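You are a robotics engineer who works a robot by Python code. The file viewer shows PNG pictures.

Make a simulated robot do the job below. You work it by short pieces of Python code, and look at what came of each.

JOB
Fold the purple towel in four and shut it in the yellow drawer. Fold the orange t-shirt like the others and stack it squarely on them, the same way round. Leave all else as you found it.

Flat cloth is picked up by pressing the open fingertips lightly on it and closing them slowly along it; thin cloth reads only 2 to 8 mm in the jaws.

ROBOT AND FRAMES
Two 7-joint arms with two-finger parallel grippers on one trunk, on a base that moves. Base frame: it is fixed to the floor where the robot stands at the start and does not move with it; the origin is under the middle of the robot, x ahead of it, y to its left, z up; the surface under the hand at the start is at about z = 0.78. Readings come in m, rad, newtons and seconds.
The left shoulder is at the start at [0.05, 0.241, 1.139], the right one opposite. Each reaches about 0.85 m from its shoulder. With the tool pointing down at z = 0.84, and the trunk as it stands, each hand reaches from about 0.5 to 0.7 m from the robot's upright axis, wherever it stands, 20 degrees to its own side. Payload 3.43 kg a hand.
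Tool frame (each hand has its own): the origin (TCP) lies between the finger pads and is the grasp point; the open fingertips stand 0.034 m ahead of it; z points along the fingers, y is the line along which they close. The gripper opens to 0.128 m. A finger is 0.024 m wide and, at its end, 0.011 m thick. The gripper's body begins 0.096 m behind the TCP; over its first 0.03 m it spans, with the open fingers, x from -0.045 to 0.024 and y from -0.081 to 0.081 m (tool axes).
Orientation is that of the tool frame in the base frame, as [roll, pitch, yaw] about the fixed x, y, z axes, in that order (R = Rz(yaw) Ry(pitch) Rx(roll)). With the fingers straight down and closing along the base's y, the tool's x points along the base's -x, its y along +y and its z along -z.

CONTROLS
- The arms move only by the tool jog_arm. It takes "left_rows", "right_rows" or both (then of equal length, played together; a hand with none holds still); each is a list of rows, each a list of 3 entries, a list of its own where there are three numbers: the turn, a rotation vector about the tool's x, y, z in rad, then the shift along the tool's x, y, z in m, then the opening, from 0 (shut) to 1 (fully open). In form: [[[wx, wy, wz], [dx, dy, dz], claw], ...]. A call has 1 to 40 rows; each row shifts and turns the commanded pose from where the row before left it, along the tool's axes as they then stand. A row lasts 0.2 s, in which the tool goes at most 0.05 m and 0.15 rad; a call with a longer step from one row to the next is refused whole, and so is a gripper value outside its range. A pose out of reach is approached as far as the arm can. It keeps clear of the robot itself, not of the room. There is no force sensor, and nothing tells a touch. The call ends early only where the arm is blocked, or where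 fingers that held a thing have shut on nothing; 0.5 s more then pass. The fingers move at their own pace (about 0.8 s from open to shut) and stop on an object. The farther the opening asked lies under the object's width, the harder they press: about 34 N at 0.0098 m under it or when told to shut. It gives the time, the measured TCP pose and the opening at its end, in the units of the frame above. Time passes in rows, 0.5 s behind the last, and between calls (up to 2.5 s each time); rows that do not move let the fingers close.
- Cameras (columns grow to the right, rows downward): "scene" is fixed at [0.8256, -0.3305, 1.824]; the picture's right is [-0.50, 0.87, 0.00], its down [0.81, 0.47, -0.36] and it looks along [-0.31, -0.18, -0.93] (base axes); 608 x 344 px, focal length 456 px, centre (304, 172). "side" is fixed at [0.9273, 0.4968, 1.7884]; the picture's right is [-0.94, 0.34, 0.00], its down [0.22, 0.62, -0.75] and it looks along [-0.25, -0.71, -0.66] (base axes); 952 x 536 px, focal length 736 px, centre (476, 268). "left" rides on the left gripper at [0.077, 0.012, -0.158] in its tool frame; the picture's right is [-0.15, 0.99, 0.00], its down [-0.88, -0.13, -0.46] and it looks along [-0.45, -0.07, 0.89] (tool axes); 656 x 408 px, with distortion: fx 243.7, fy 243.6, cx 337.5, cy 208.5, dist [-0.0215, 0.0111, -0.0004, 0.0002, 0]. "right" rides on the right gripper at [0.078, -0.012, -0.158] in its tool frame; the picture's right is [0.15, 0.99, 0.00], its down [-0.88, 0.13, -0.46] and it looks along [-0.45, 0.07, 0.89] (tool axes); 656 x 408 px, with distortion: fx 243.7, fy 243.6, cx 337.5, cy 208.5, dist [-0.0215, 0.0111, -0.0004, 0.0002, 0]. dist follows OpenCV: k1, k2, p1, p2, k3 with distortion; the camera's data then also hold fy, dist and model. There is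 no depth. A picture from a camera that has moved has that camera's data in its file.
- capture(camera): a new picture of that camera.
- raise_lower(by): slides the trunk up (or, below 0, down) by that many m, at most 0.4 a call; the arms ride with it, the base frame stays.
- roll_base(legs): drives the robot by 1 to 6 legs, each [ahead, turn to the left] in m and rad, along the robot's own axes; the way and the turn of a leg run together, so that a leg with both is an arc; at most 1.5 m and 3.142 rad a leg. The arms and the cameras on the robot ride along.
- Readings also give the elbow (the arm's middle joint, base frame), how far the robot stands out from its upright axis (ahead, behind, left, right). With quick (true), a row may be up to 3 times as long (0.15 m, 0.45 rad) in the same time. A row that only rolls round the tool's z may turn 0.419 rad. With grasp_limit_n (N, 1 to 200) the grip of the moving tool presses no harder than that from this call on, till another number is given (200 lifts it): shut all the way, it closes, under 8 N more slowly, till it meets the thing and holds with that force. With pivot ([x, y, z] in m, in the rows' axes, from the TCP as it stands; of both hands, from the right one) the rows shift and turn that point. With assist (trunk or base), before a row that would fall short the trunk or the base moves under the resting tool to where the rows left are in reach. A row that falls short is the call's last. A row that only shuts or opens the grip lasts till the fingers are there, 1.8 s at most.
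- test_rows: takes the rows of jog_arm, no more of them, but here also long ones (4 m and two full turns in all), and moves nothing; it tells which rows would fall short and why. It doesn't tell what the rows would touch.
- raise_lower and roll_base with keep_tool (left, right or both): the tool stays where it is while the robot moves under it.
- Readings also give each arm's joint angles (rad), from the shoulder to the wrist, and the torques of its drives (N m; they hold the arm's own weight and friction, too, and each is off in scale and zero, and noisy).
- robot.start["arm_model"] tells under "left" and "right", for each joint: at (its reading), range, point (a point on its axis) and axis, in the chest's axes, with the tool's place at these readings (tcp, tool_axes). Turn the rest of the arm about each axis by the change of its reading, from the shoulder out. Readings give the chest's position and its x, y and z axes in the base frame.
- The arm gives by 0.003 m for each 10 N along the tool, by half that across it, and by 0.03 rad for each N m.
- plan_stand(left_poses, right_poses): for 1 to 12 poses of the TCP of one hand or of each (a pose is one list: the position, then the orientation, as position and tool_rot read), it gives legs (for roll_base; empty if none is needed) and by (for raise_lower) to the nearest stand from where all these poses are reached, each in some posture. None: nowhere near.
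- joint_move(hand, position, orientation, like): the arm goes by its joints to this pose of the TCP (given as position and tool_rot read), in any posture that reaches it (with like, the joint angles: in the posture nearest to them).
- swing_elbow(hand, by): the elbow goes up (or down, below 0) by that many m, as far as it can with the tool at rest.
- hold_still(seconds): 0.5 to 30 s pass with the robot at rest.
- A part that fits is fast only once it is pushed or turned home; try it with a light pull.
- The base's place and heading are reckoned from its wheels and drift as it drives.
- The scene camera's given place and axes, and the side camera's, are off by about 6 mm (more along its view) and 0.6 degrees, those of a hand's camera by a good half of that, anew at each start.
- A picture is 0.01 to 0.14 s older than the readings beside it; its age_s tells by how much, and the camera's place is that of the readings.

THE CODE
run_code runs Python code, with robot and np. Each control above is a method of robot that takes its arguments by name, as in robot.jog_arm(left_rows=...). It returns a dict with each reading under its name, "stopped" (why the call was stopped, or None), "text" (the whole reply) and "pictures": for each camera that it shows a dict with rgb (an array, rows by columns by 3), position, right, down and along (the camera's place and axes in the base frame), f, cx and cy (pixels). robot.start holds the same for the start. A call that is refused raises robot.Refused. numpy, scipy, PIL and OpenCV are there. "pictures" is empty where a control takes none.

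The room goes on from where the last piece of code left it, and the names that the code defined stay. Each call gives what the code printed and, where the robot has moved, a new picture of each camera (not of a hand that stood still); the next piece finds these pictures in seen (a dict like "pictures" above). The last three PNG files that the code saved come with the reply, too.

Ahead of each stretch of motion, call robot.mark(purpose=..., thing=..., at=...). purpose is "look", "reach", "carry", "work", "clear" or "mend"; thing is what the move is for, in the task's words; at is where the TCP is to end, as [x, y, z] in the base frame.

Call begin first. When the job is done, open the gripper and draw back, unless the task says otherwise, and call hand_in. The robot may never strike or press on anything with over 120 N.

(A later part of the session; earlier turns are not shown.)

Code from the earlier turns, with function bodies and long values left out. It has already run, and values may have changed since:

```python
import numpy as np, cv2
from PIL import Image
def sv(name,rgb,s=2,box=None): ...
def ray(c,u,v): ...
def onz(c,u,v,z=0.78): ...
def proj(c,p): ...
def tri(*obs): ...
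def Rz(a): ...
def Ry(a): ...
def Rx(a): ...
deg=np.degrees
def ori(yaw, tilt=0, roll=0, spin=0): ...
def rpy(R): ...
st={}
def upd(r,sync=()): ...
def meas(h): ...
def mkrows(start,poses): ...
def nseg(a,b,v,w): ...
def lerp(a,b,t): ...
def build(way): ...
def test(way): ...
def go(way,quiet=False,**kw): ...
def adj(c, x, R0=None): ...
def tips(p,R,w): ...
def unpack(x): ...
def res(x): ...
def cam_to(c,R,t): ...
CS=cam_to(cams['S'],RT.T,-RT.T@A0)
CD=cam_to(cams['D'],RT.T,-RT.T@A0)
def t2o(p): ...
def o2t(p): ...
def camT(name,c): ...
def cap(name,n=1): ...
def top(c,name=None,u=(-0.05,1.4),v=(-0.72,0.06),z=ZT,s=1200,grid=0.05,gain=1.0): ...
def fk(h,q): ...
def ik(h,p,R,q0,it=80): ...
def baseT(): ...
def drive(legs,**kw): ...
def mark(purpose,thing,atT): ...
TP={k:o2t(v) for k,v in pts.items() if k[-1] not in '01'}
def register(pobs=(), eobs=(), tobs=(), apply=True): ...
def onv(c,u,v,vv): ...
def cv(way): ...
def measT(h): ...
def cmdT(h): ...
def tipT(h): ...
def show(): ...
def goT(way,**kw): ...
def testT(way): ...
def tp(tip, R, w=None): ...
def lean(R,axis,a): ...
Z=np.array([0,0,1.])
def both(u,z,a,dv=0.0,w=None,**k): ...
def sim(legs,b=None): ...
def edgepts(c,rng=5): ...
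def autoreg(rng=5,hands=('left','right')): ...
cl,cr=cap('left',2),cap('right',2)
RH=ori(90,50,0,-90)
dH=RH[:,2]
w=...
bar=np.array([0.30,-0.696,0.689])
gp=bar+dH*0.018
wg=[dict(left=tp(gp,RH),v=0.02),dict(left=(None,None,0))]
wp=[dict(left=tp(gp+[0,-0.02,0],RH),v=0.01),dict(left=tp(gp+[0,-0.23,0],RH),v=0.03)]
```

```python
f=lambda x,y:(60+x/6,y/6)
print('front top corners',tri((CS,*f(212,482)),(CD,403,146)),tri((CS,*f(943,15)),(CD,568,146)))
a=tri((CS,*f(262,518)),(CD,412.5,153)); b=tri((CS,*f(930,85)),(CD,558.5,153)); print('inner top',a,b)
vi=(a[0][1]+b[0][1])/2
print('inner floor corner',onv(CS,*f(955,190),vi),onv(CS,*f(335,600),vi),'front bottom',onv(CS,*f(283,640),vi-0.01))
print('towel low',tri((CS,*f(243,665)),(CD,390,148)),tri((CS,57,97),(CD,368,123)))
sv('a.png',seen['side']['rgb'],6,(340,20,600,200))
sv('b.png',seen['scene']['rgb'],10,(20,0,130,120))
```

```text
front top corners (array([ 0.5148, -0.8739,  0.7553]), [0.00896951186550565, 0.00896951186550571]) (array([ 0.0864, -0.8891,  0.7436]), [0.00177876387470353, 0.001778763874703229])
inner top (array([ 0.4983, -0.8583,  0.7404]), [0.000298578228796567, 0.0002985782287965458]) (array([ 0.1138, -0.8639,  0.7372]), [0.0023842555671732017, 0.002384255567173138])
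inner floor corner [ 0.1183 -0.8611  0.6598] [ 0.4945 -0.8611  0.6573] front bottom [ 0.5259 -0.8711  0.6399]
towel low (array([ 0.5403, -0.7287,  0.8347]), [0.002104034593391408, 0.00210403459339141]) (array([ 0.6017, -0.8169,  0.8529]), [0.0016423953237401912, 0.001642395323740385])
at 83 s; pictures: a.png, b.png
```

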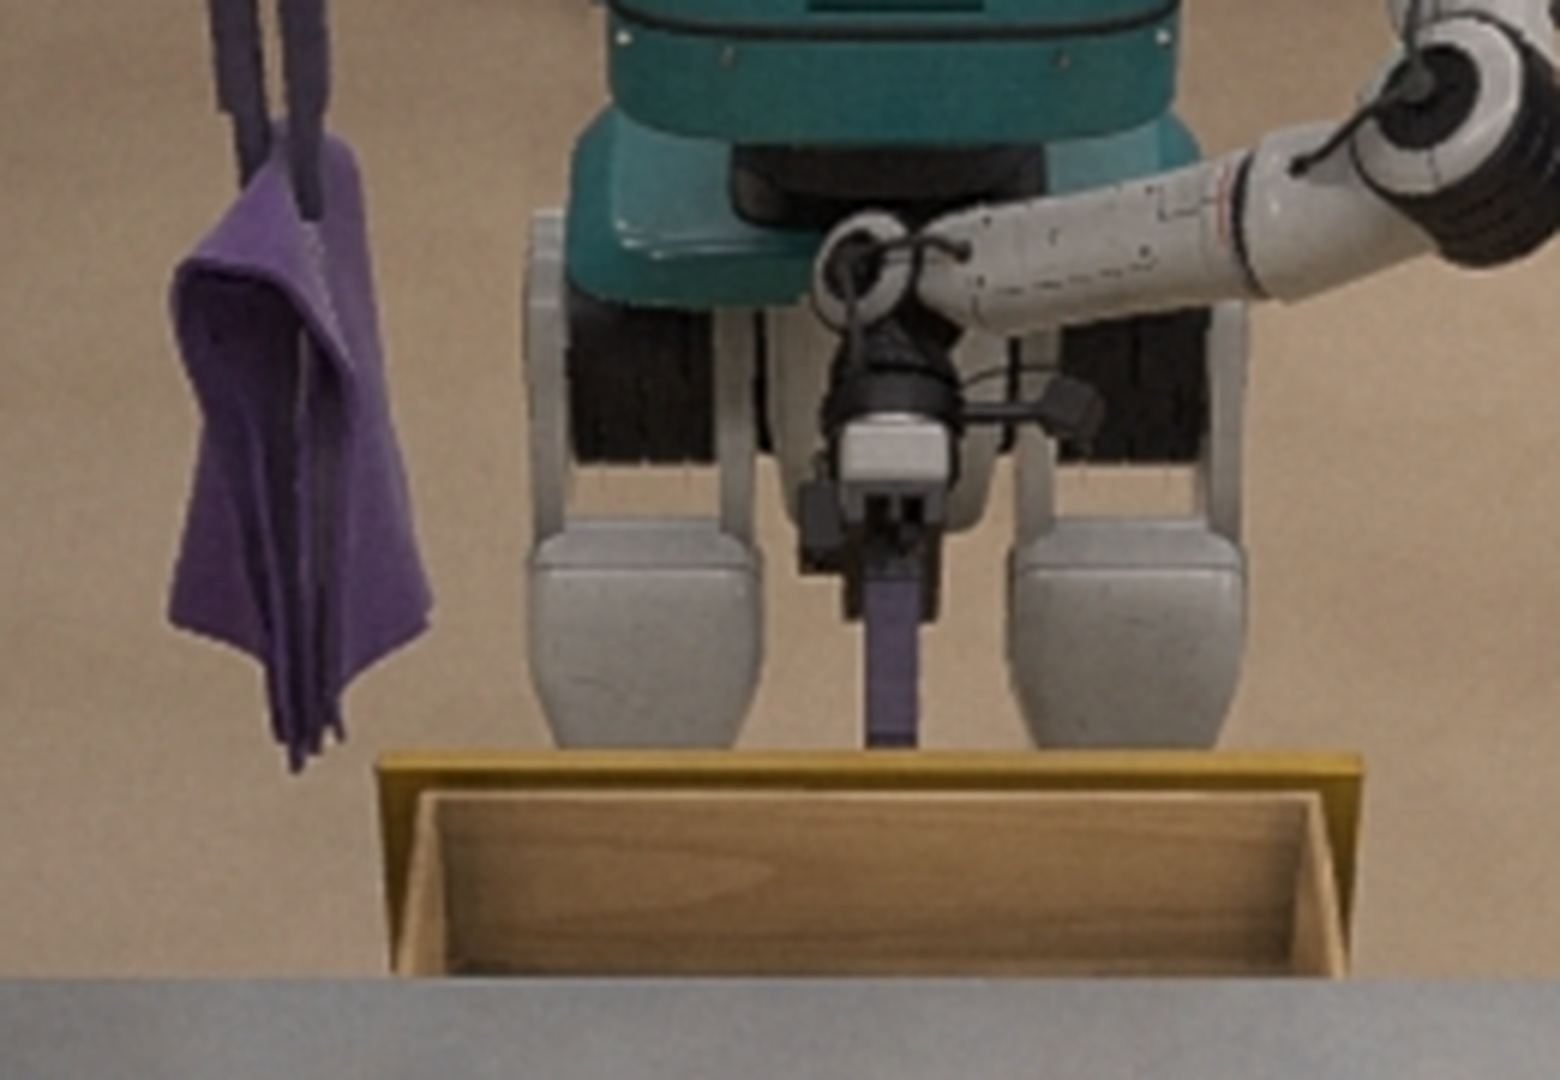

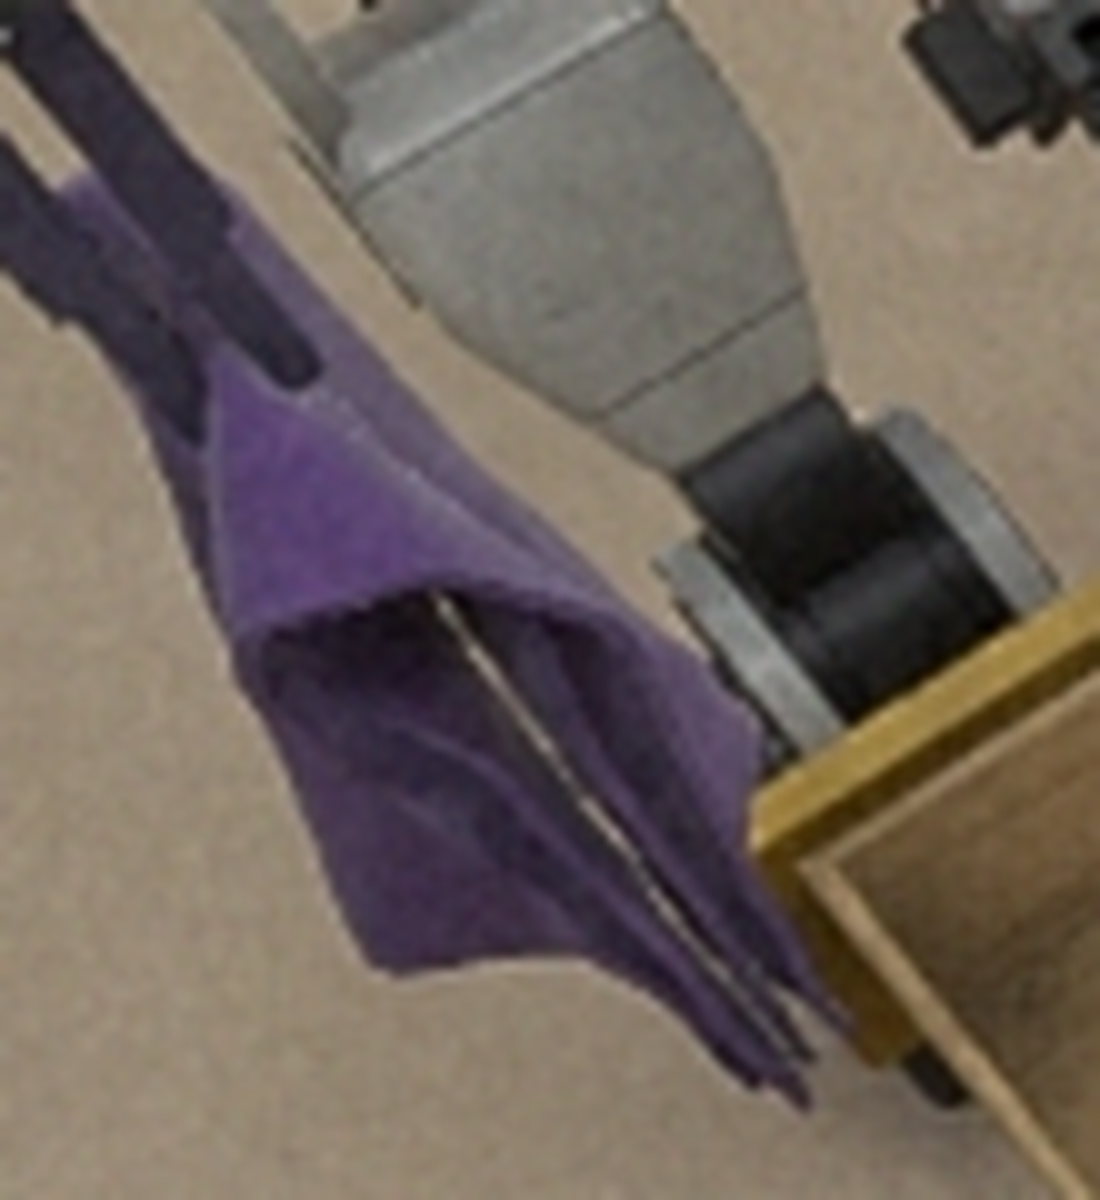

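```python
def rt(u,z,a,tilt=0,v=-0.767,w=None,**k): return dict(right=tp([u,v,z],lean(ori(90,tilt),[0,1,0],a),w),**k)
print(lean(ori(90,0),[0,1,0],20)[:,2])
def rt(u,z,a,tilt=0,vv=-0.767,w=None,**k): return dict(right=tp([u,vv,z],lean(ori(90,tilt),[0,1,0],a),w),**k)
wa=[rt(0.30,1.0,10,3,-0.775,v=0.04),rt(0.21,0.98,15,3,v=0.03),rt(0.185,0.92,15,3,v=0.025),rt(0.185,0.875,15,3,v=0.025)]
wb=[rt(0.205,0.85,16,3,v=0.02),rt(0.26,0.81,20,3,v=0.025),rt(0.32,0.75,24,3,v=0.025),rt(0.375,0.677,28,3,v=0.025)]
ok=testT(wa+wb)
```

```text
[-0.342   0.     -0.9397]
27 rows; every row is in reach
at 83 s; pictures: scene, side
```

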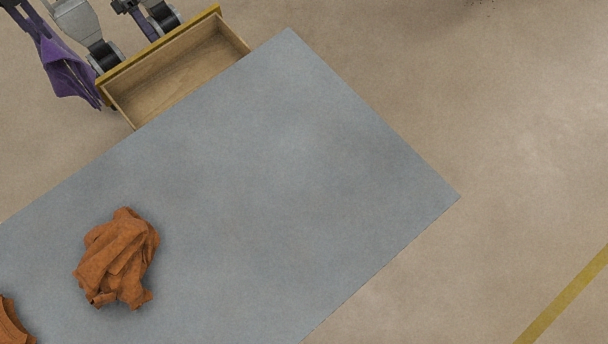

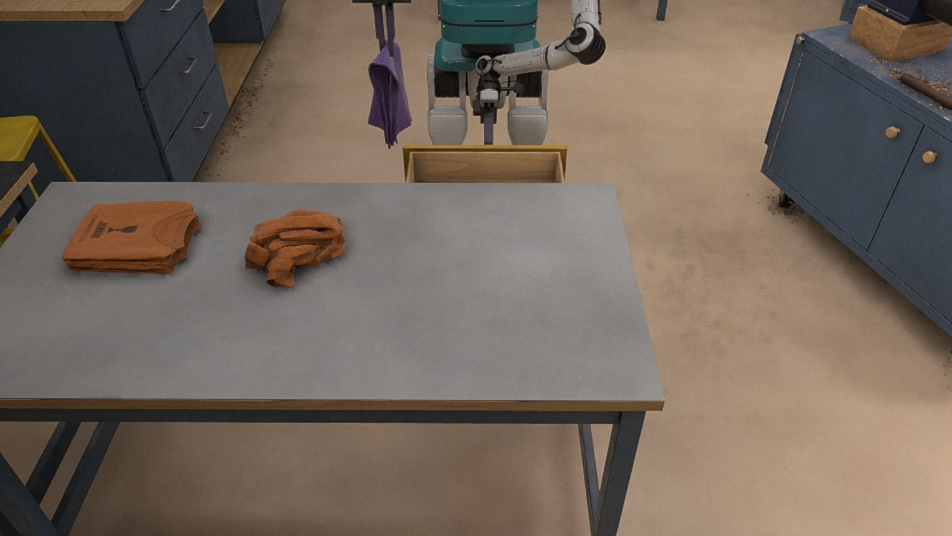

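```python
mark('carry','purple towel',[0.194,-0.767,0.908]); goT(wa)
sv('a.png',cap('scene',2)['rgb'],6,(80,0,300,140)); sv('b.png',cap('side',2)['rgb'],6,(380,40,620,200))
```

```text
left tip [ 0.3    -0.9115  0.6783] err [0.1 0.7 0.8] rot 0.009 w 0.0096 q [ 1.05  0.07 -2.17  1.83  0.1  -1.66  0.61] elb [ 0.05 -1.    0.98]
right tip [ 0.1844 -0.7665  0.8754] err [-0.8  0.4  0.4] rot 0.007 w 0.0085 q [ 1.57 -0.08 -1.6   0.93  1.68 -1.31  1.  ] elb [ 0.5  -0.96  1.14]
t 85.9 chest z 1.1404
at 89 s; pictures: scene, right, side, a.png, b.png
```

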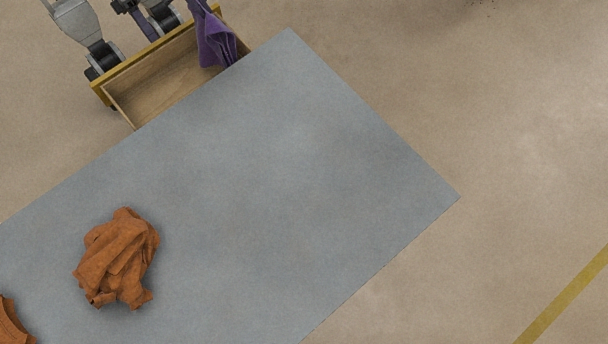

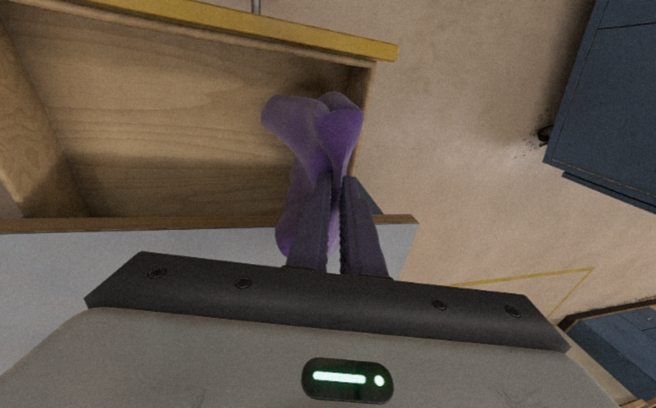

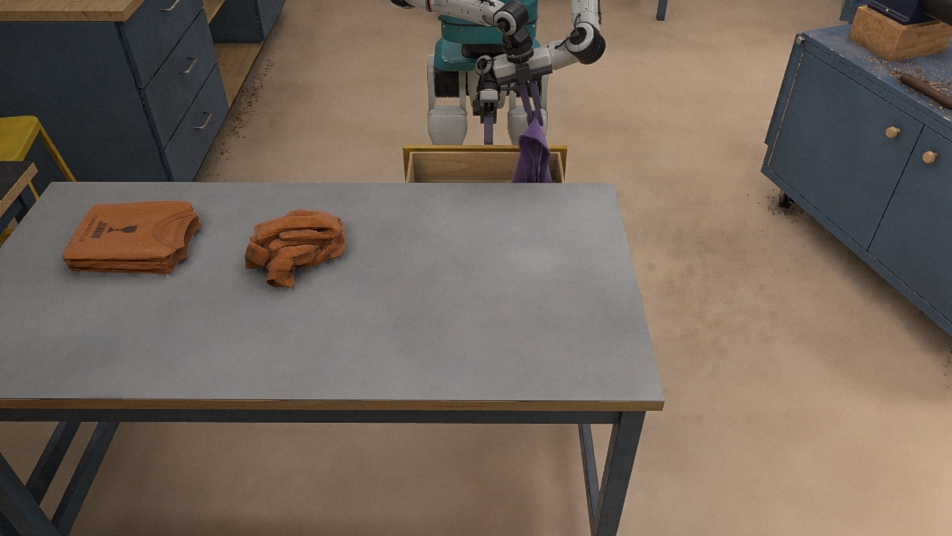

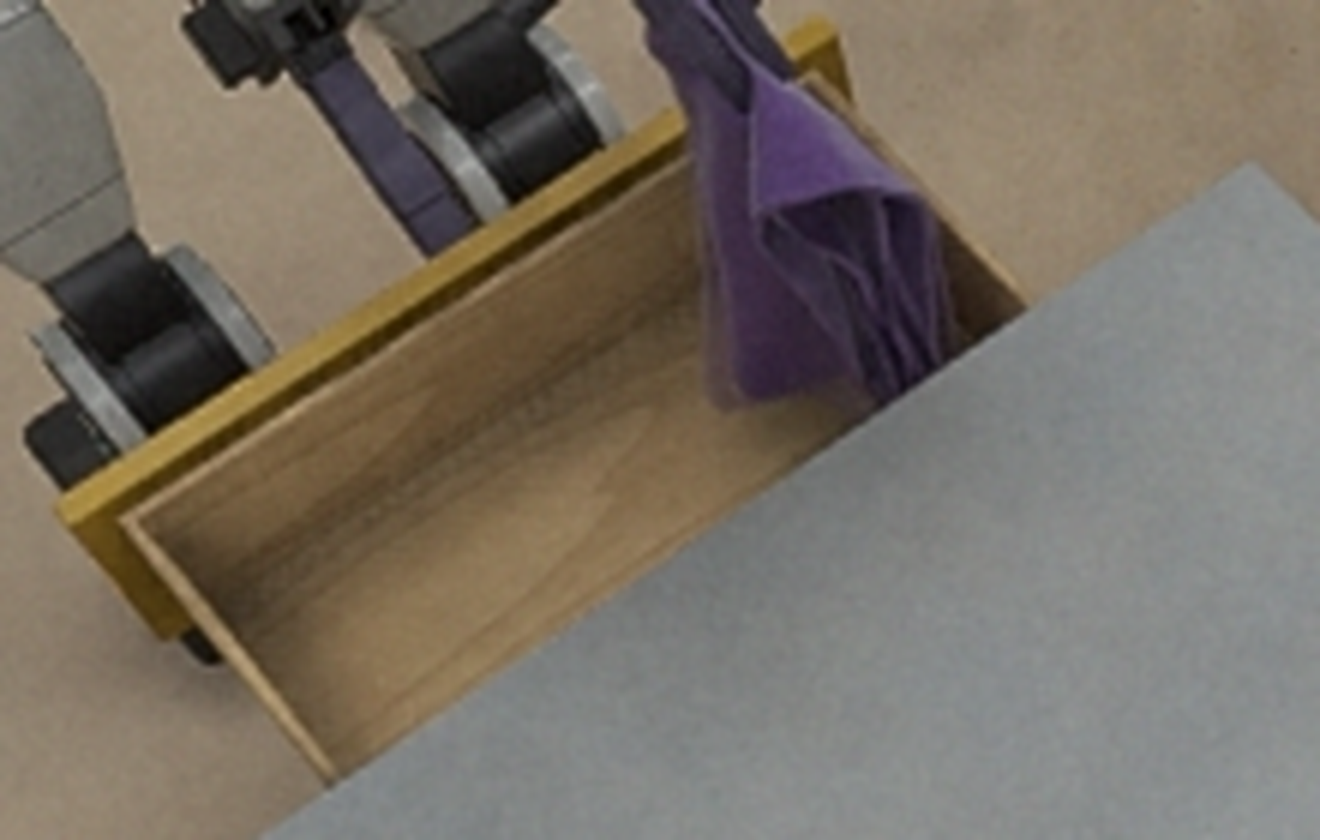

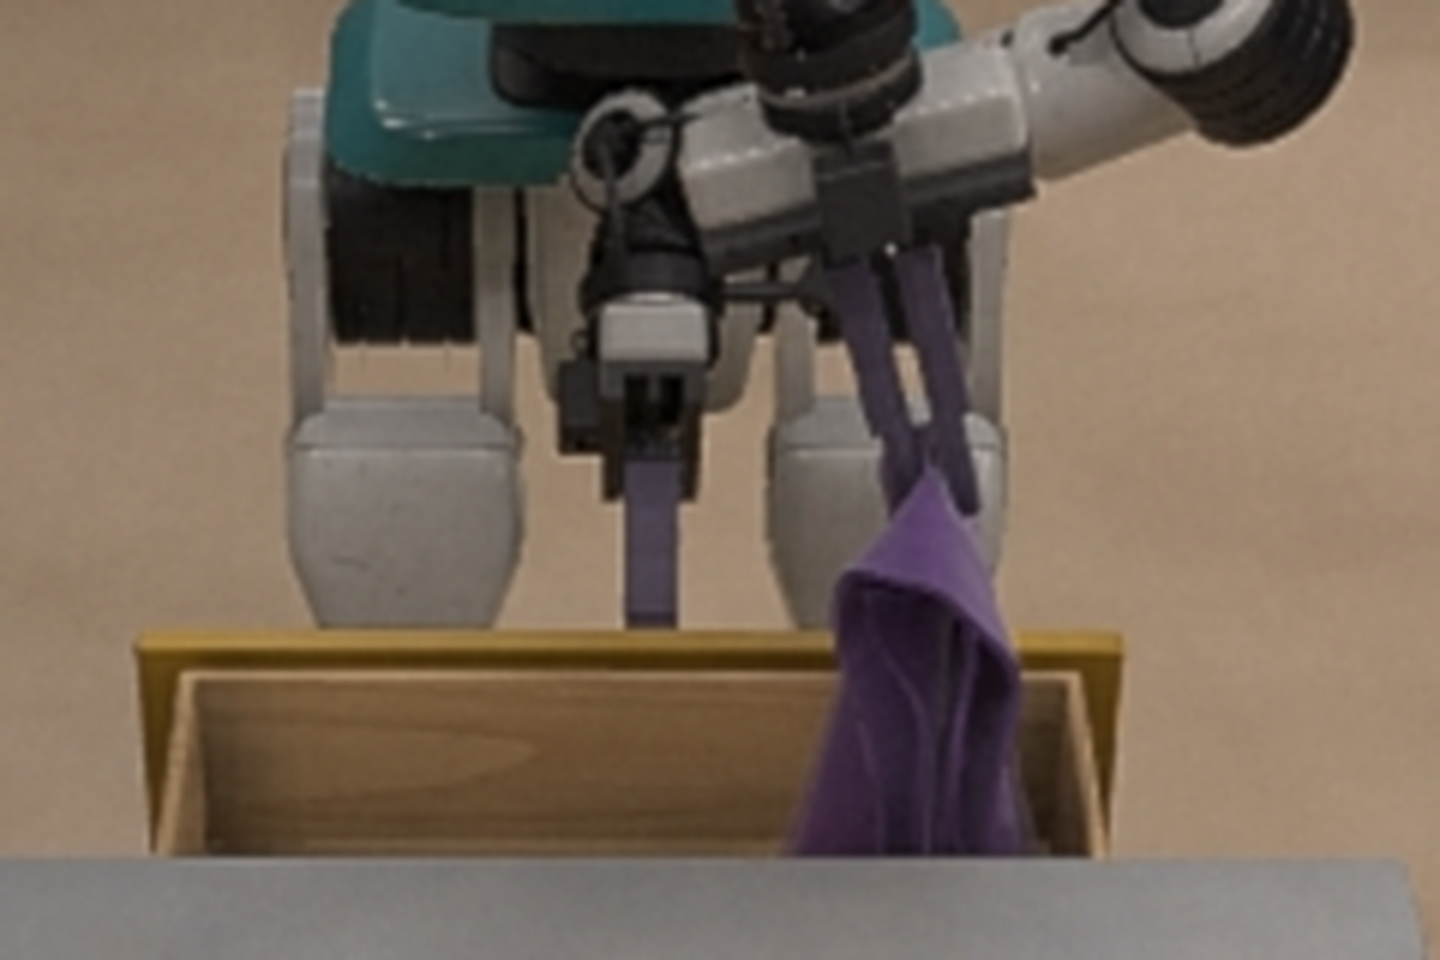

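```python
wb=[rt(0.188,0.852,15,3,v=0.015),rt(0.25,0.832,17,3,v=0.02),rt(0.31,0.80,19,3,v=0.022)]
wc=[rt(0.37,0.745,20,3,v=0.025),rt(0.418,0.678,21,3,v=0.025)]
if testT(wb+wc):
    mark('carry','purple towel',[0.43,-0.767,0.71]); goT(wb)
    sv('a.png',cap('scene')['rgb'],6,(80,0,300,140)); sv('b.png',cap('right')['rgb'],3,(150,0,550,270))
```

```text
18 rows; every row is in reach
left tip [ 0.3    -0.9115  0.6783] err [0.1 0.7 0.8] rot 0.009 w 0.0096 q [ 1.05  0.08 -2.17  1.83  0.1  -1.67  0.61] elb [ 0.05 -1.    0.97]
right tip [ 0.3099 -0.7667  0.8008] err [-0.2  0.3  0.8] rot 0.003 w 0.0085 q [ 1.45  0.35 -1.65  1.29  1.65 -1.13  0.92] elb [ 0.63 -0.97  1.1 ]
t 92.9 chest z 1.1388
at 93 s; pictures: scene, right, side, a.png, b.png
```

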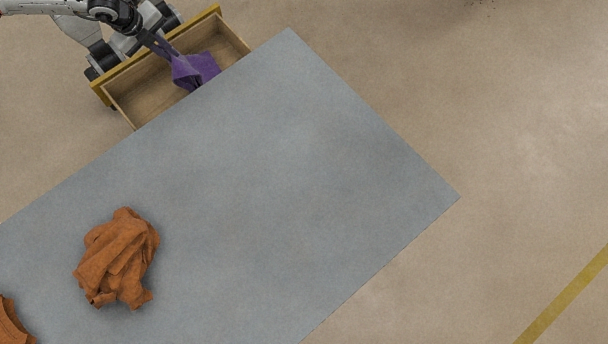

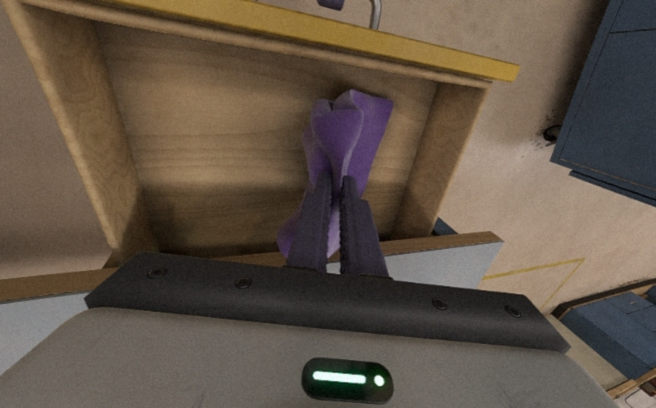

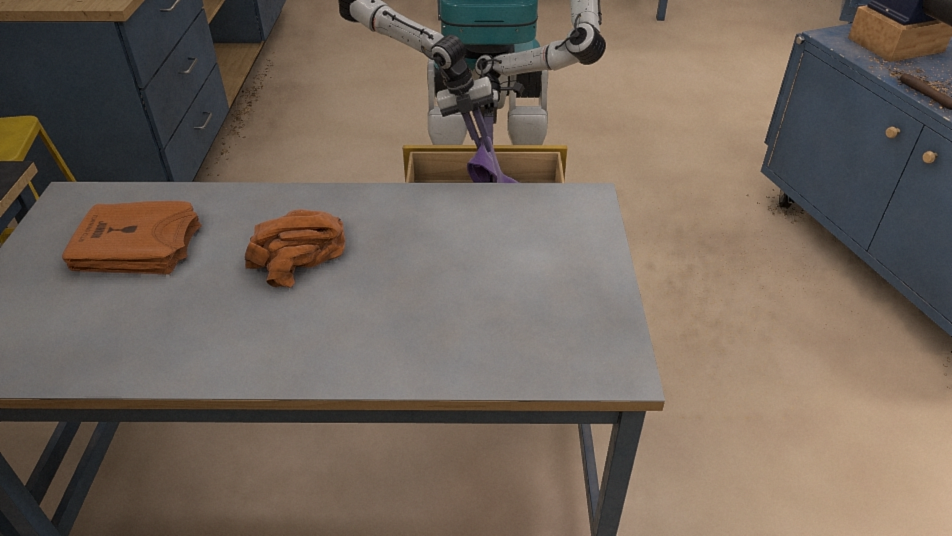

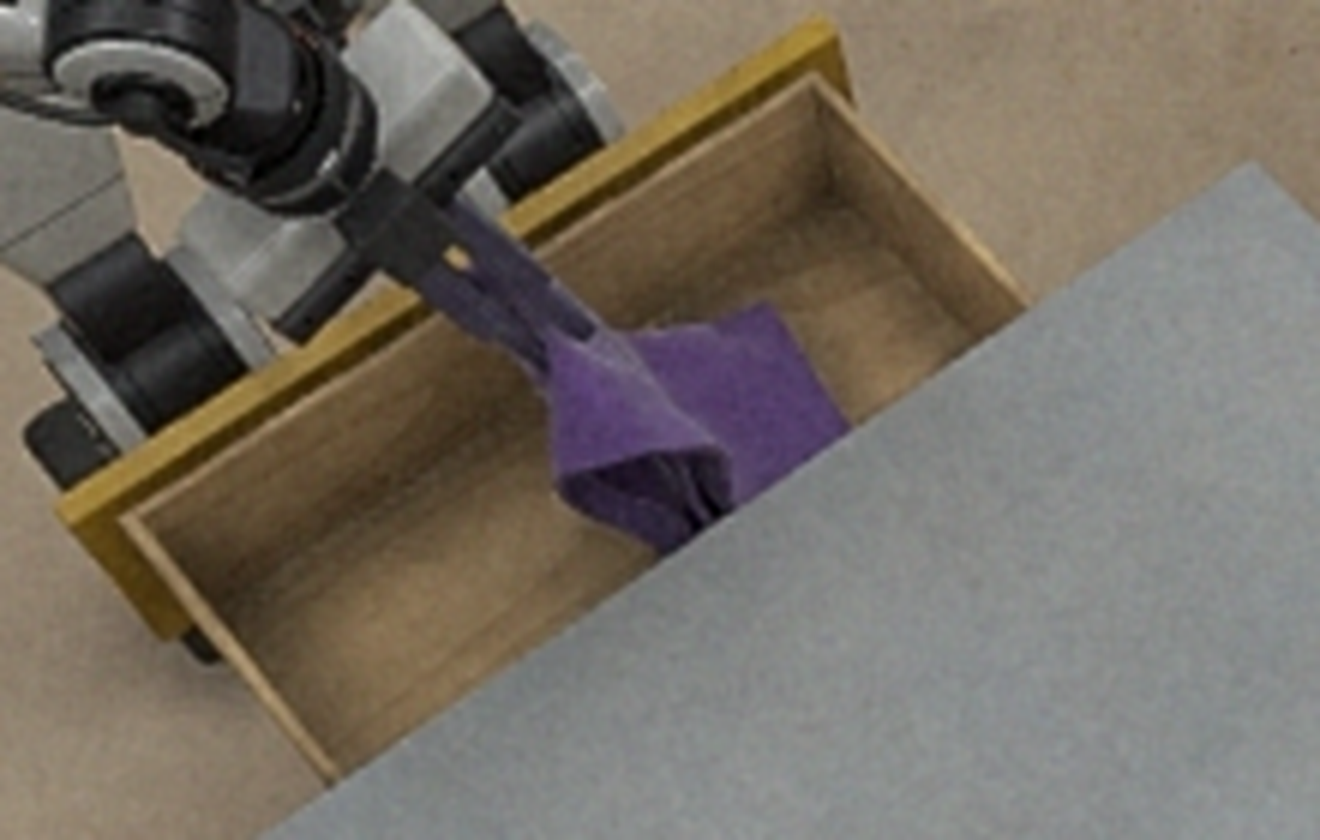

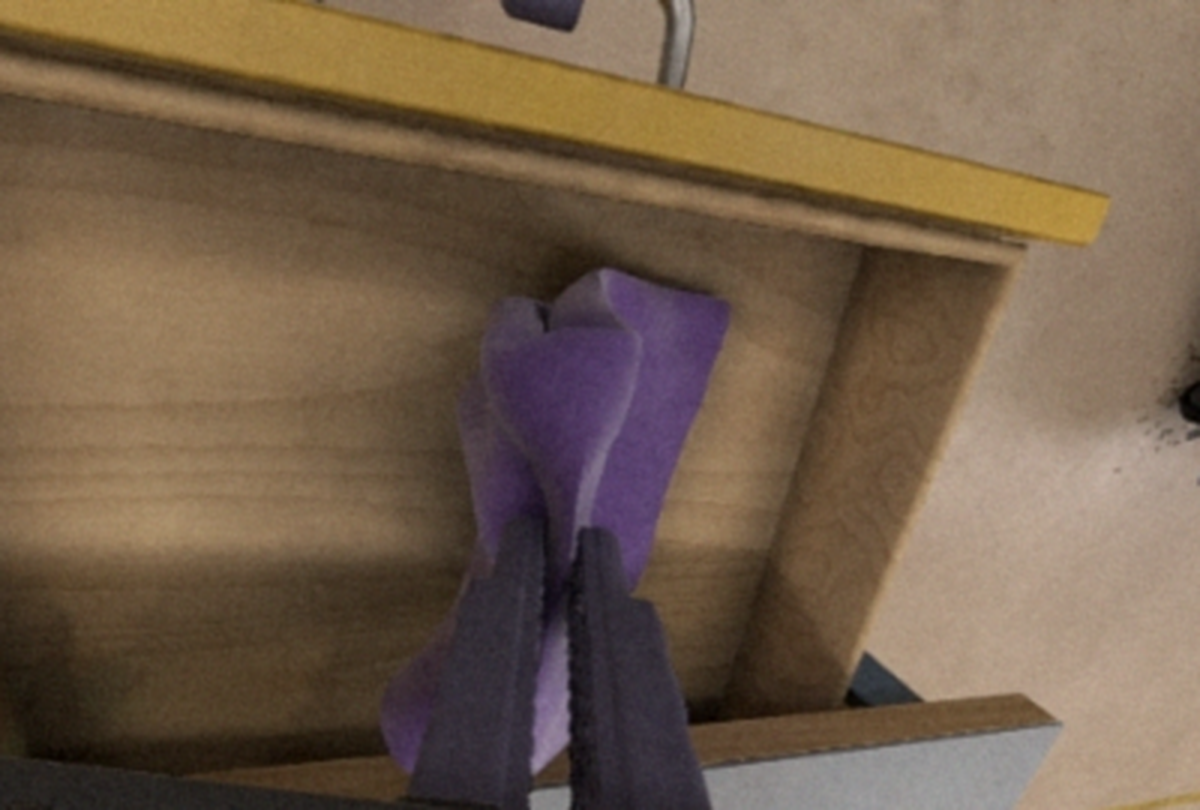

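```python
cr=camT('right',seen['right']); print(tri((CS,80+768/6,302/6),(cr,150+728/3,302/3)), onv(cr,150+862/3,250/3,-0.861))
goT(wc)
sv('a.png',cap('scene')['rgb'],6,(80,0,300,140)); sv('b.png',cap('right')['rgb'],3,(150,0,600,280))
```

```text
(array([ 0.187 , -0.8267,  0.6588]), [0.0014432748782113797, 0.0014432748782112678]) [-0.3561 -0.861   0.0645]
left tip [ 0.3001 -0.9115  0.6783] err [0.1 0.7 0.8] rot 0.007 w 0.0096 q [ 1.05  0.08 -2.17  1.83  0.1  -1.66  0.61] elb [ 0.05 -1.    0.98]
right tip [ 0.4179 -0.7666  0.6787] err [-0.1  0.3  0.7] rot 0.004 w 0.0085 q [ 1.21  0.54 -1.66  1.19  1.66 -0.94  0.58] elb [ 0.68 -1.01  1.04]
t 95.3 chest z 1.1398
at 95 s; pictures: scene, right, side, a.png, b.png
```

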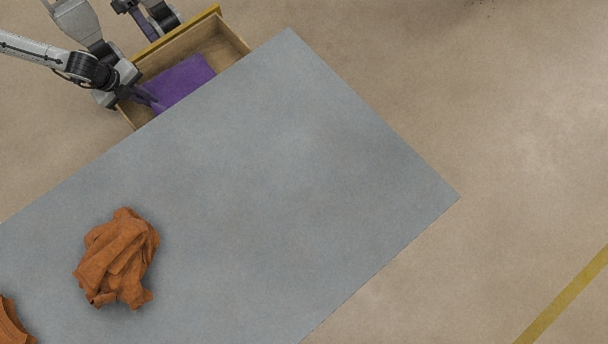

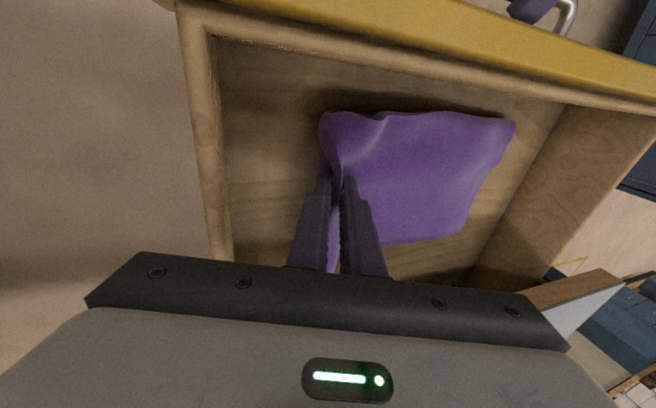

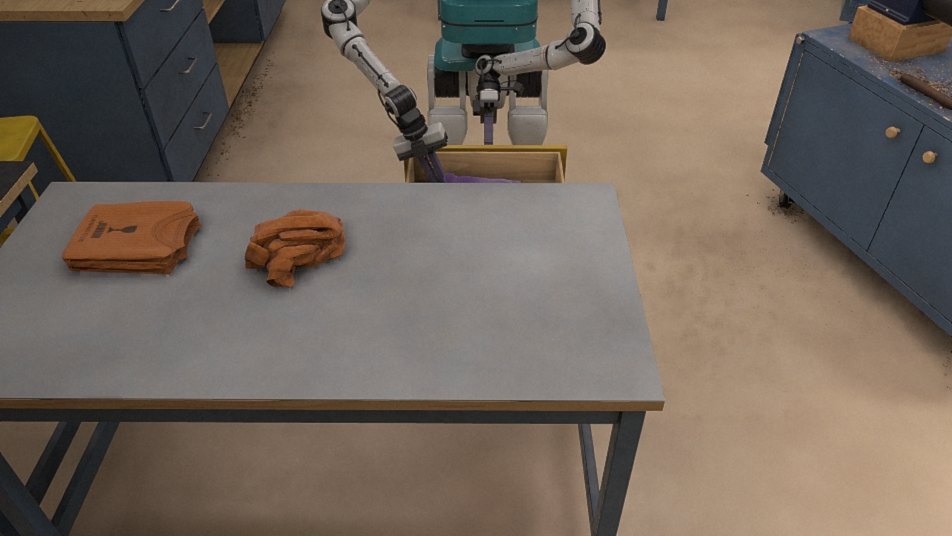

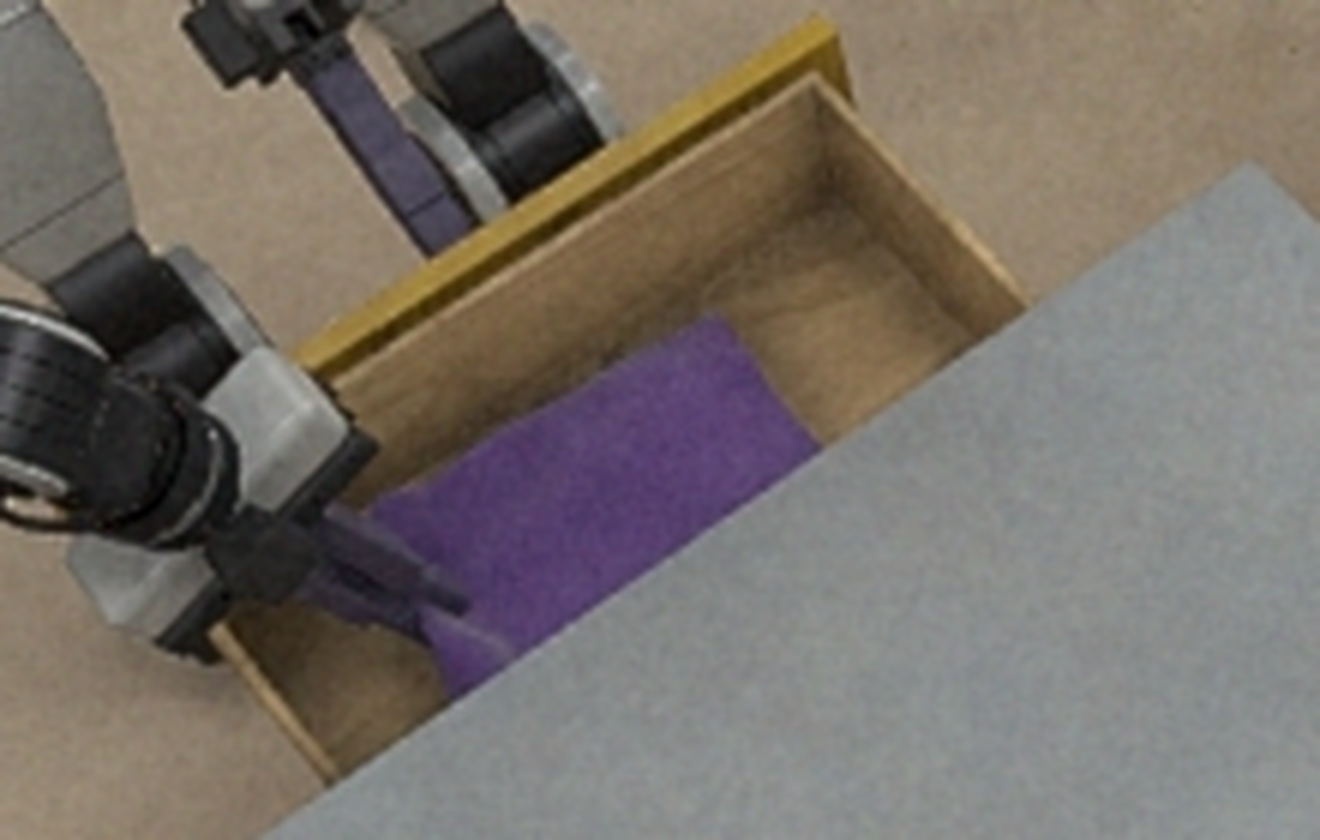

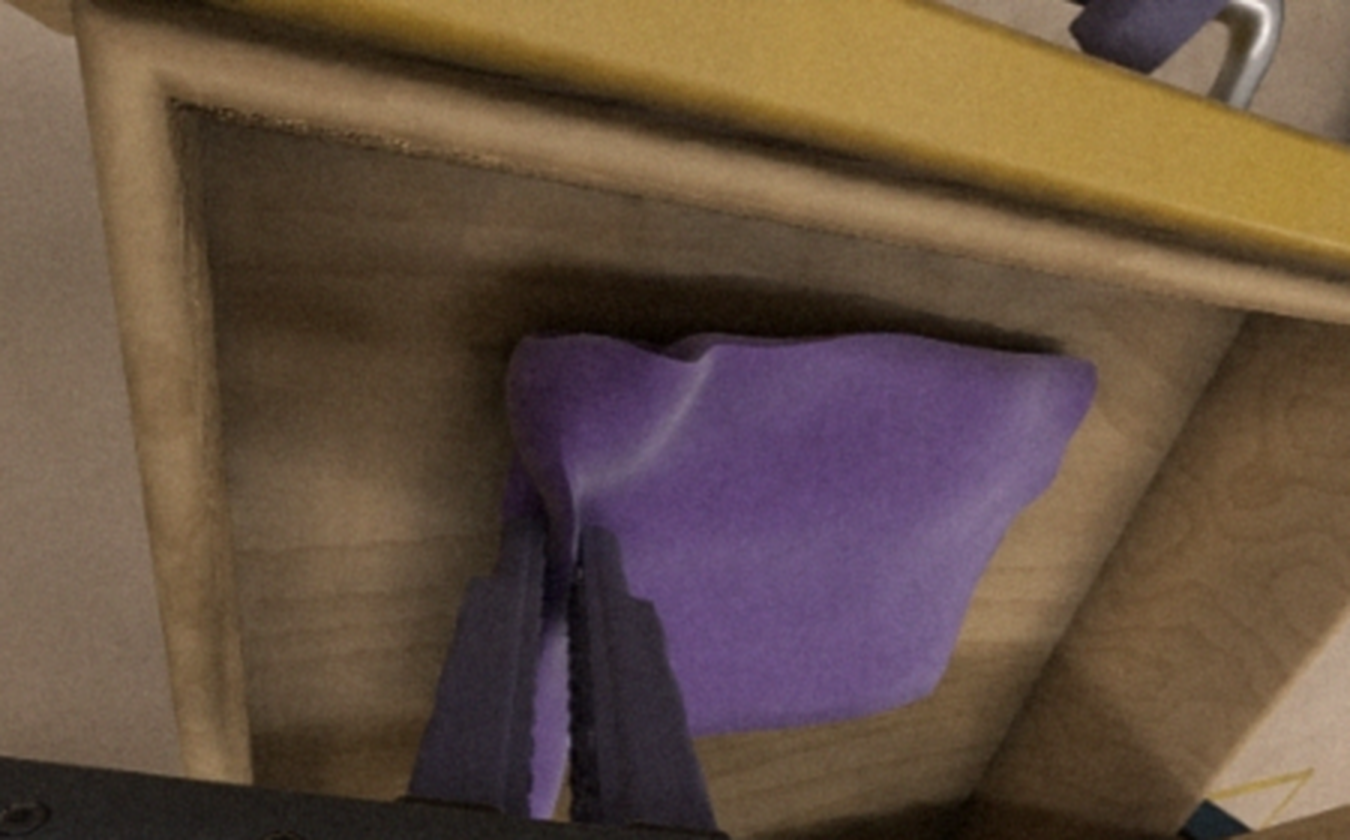

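```python
w=[rt(0.421,0.676,21,3,w=0.028,n=3),rt(0.438,0.72,21,3,w=0.034,v=0.02),rt(0.46,0.83,21,3,w=0.06,v=0.04)]
if testT(w):
    mark('clear','purple towel',[0.472,-0.767,0.862]); goT(w)
    TW=cap('right',3); sv('a.png',cap('scene',3)['rgb'],8,(110,20,270,130)); sv('b.png',TW['rgb'],5,(250,40,550,240))
    top(TW,'c.png',u=(0.08,0.55),v=(-0.9,-0.62),z=0.665,s=2500)
```

```text
9 rows; every row is in reach
left tip [ 0.3    -0.9115  0.6783] err [0.1 0.7 0.8] rot 0.009 w 0.0096 q [ 1.05  0.08 -2.17  1.83  0.1  -1.67  0.61] elb [ 0.05 -1.    0.98]
right tip [ 0.4596 -0.767   0.8307] err [-0.4 -0.2  0.7] rot 0.006 w 0.0603 q [ 1.45  0.74 -1.57  1.44  1.75 -1.2   0.66] elb [ 0.74 -1.02  1.11]
t 97.6 chest z 1.1395
at 98 s; pictures: scene, right, side, a.png, b.png, c.png
```

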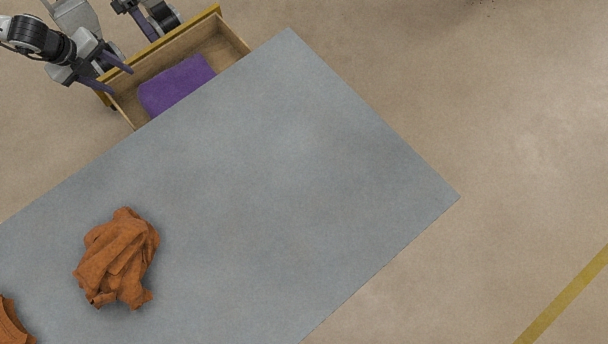

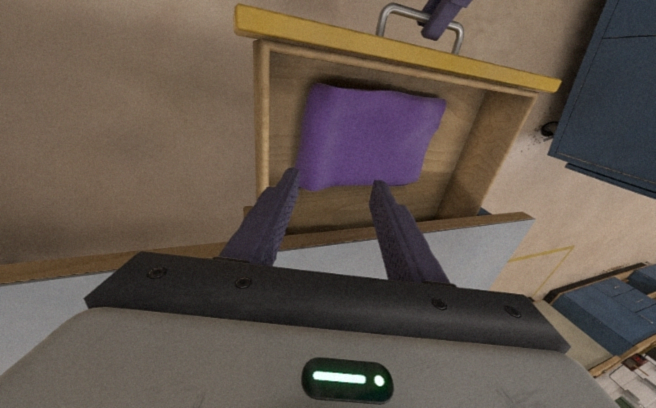

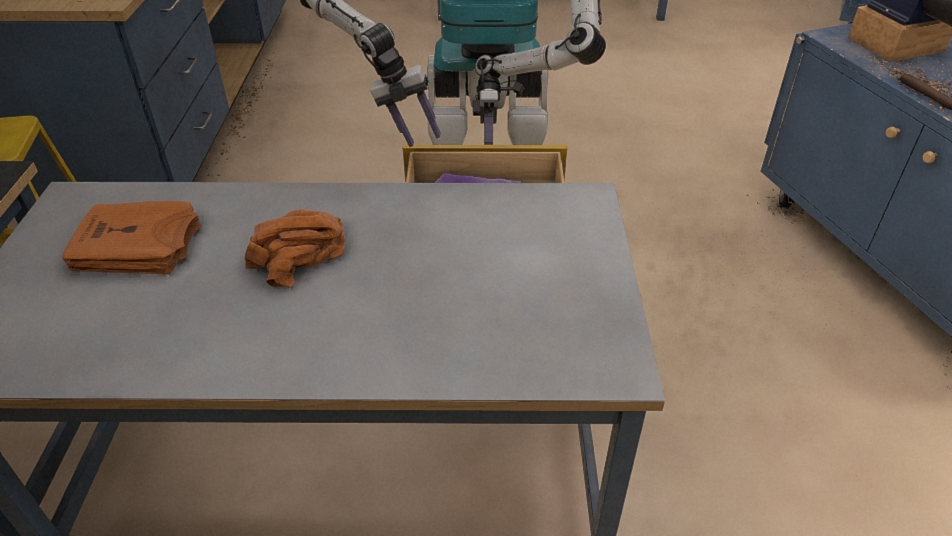

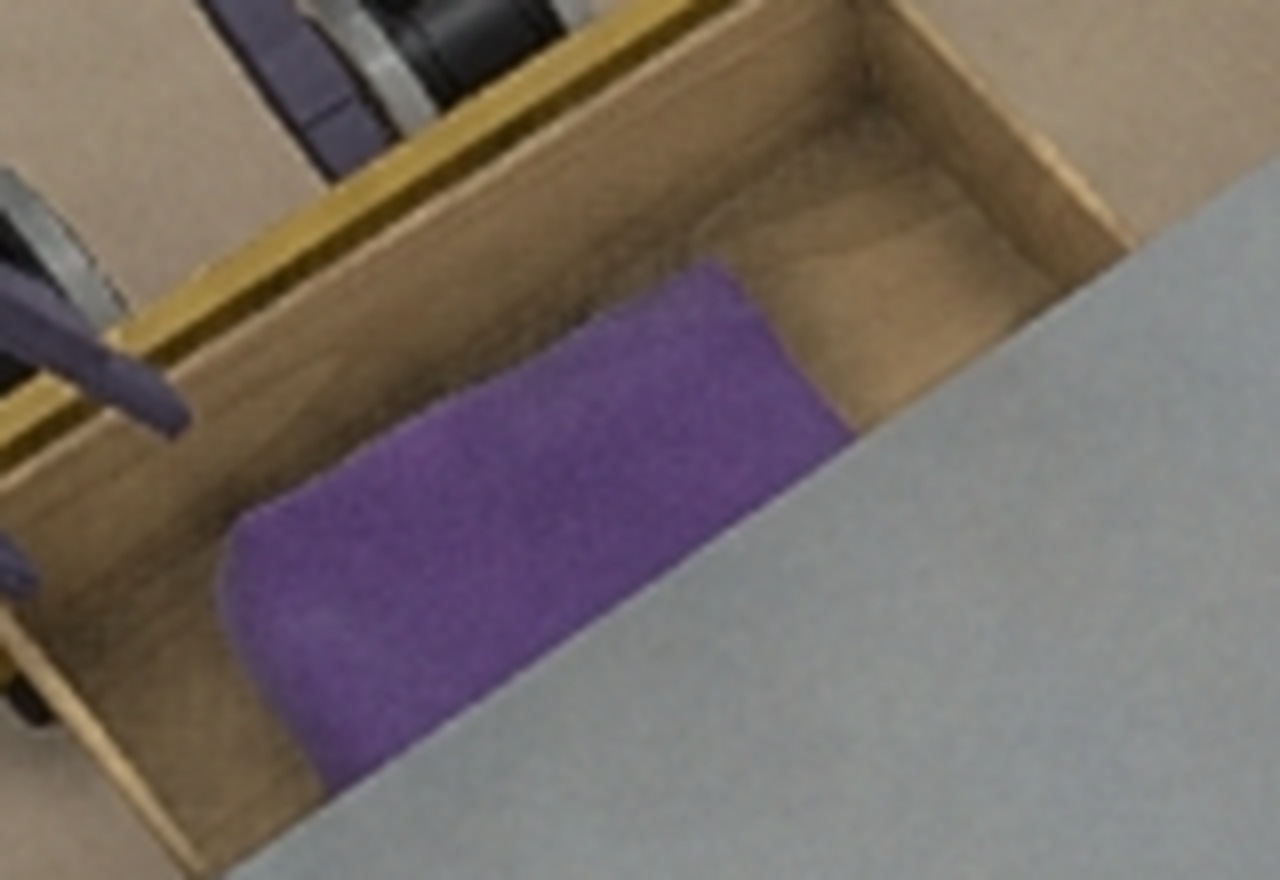

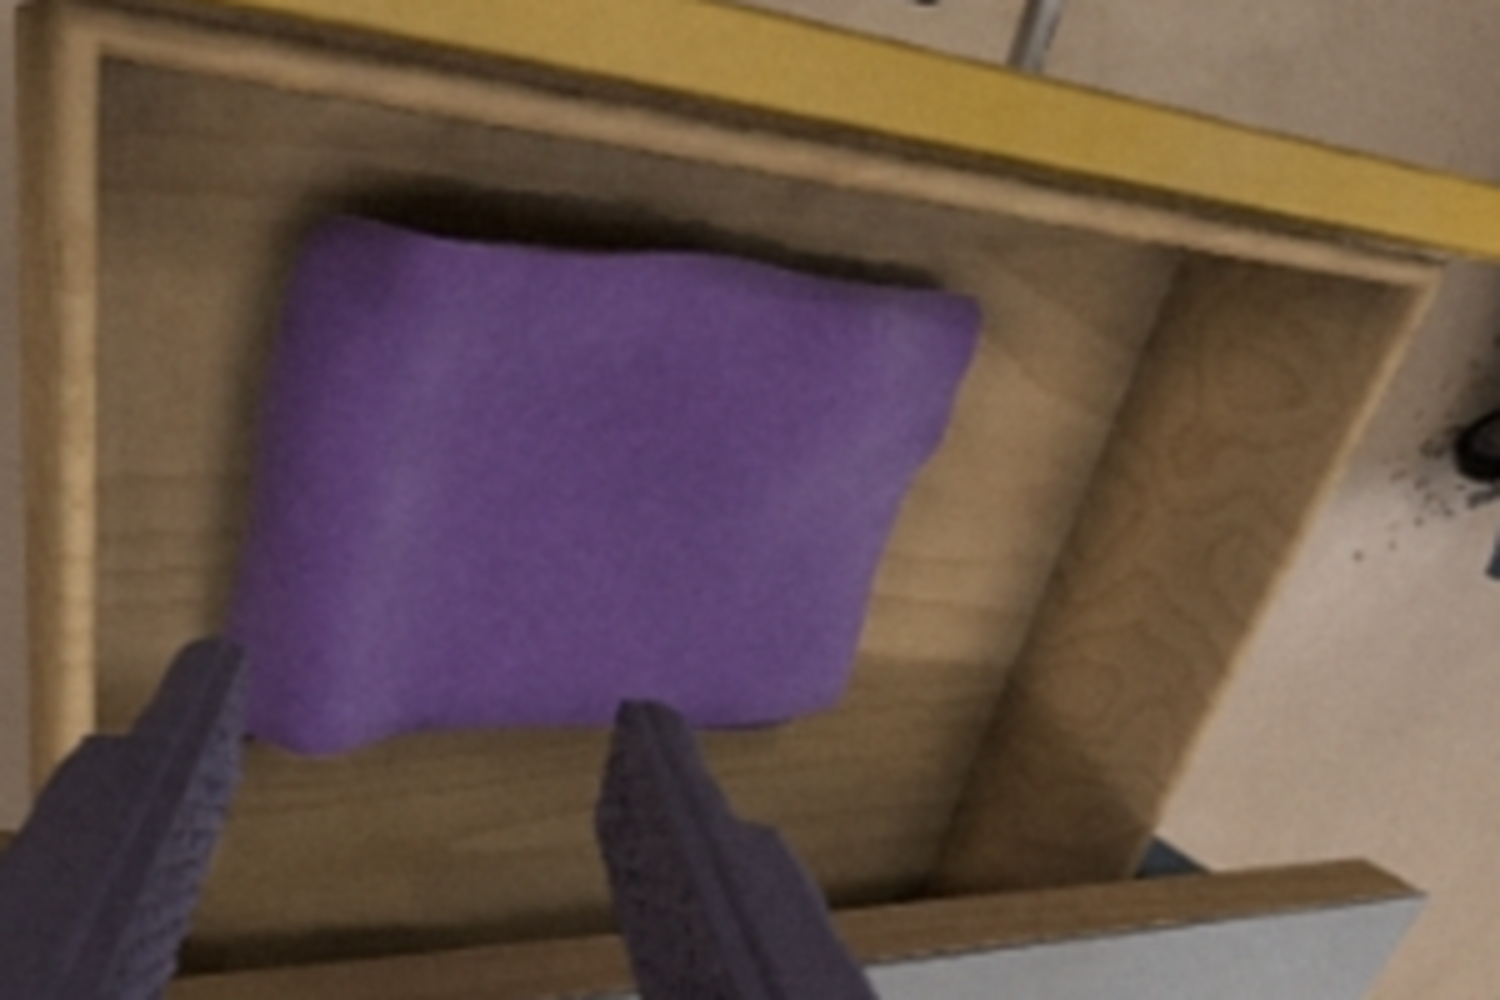

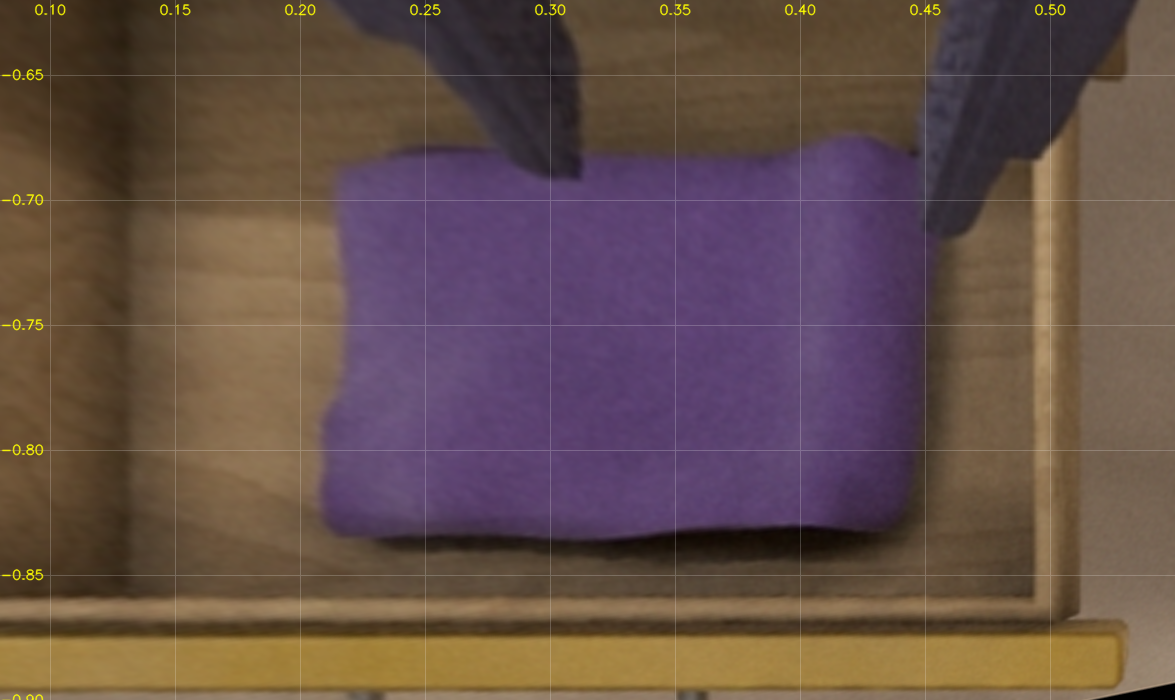

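```python
def enh(im,mask=None,lo=1,hi=99):
    g=im.astype(np.float32); L_=g.mean(2); m=L_[mask] if mask is not None else L_
    a,b=np.percentile(m,[lo,hi]); return np.clip((L_-a)/(b-a)*255,0,255).astype(np.uint8)
TW=cap('right',8)
im=top(TW,None,u=(0.17,0.48),v=(-0.87,-0.65),z=0.665,s=4000,grid=0)
im=cv2.GaussianBlur(im,(0,0),2); m=(im[...,2]>im[...,1]*1.3)
Image.fromarray(enh(im,m)).save('a.png')
S8=cap('scene',10); im=top(S8,None,u=(0.17,0.48),v=(-0.87,-0.65),z=0.665,s=4000,grid=0); m=(im[...,2]>im[...,1]*1.3)
Image.fromarray(enh(im,m)).save('b.png')
sv('c.png',cap('side',6)['rgb'],12,(420,160,540,195))
```

```text
at 98 s; pictures: a.png, b.png, c.png
```

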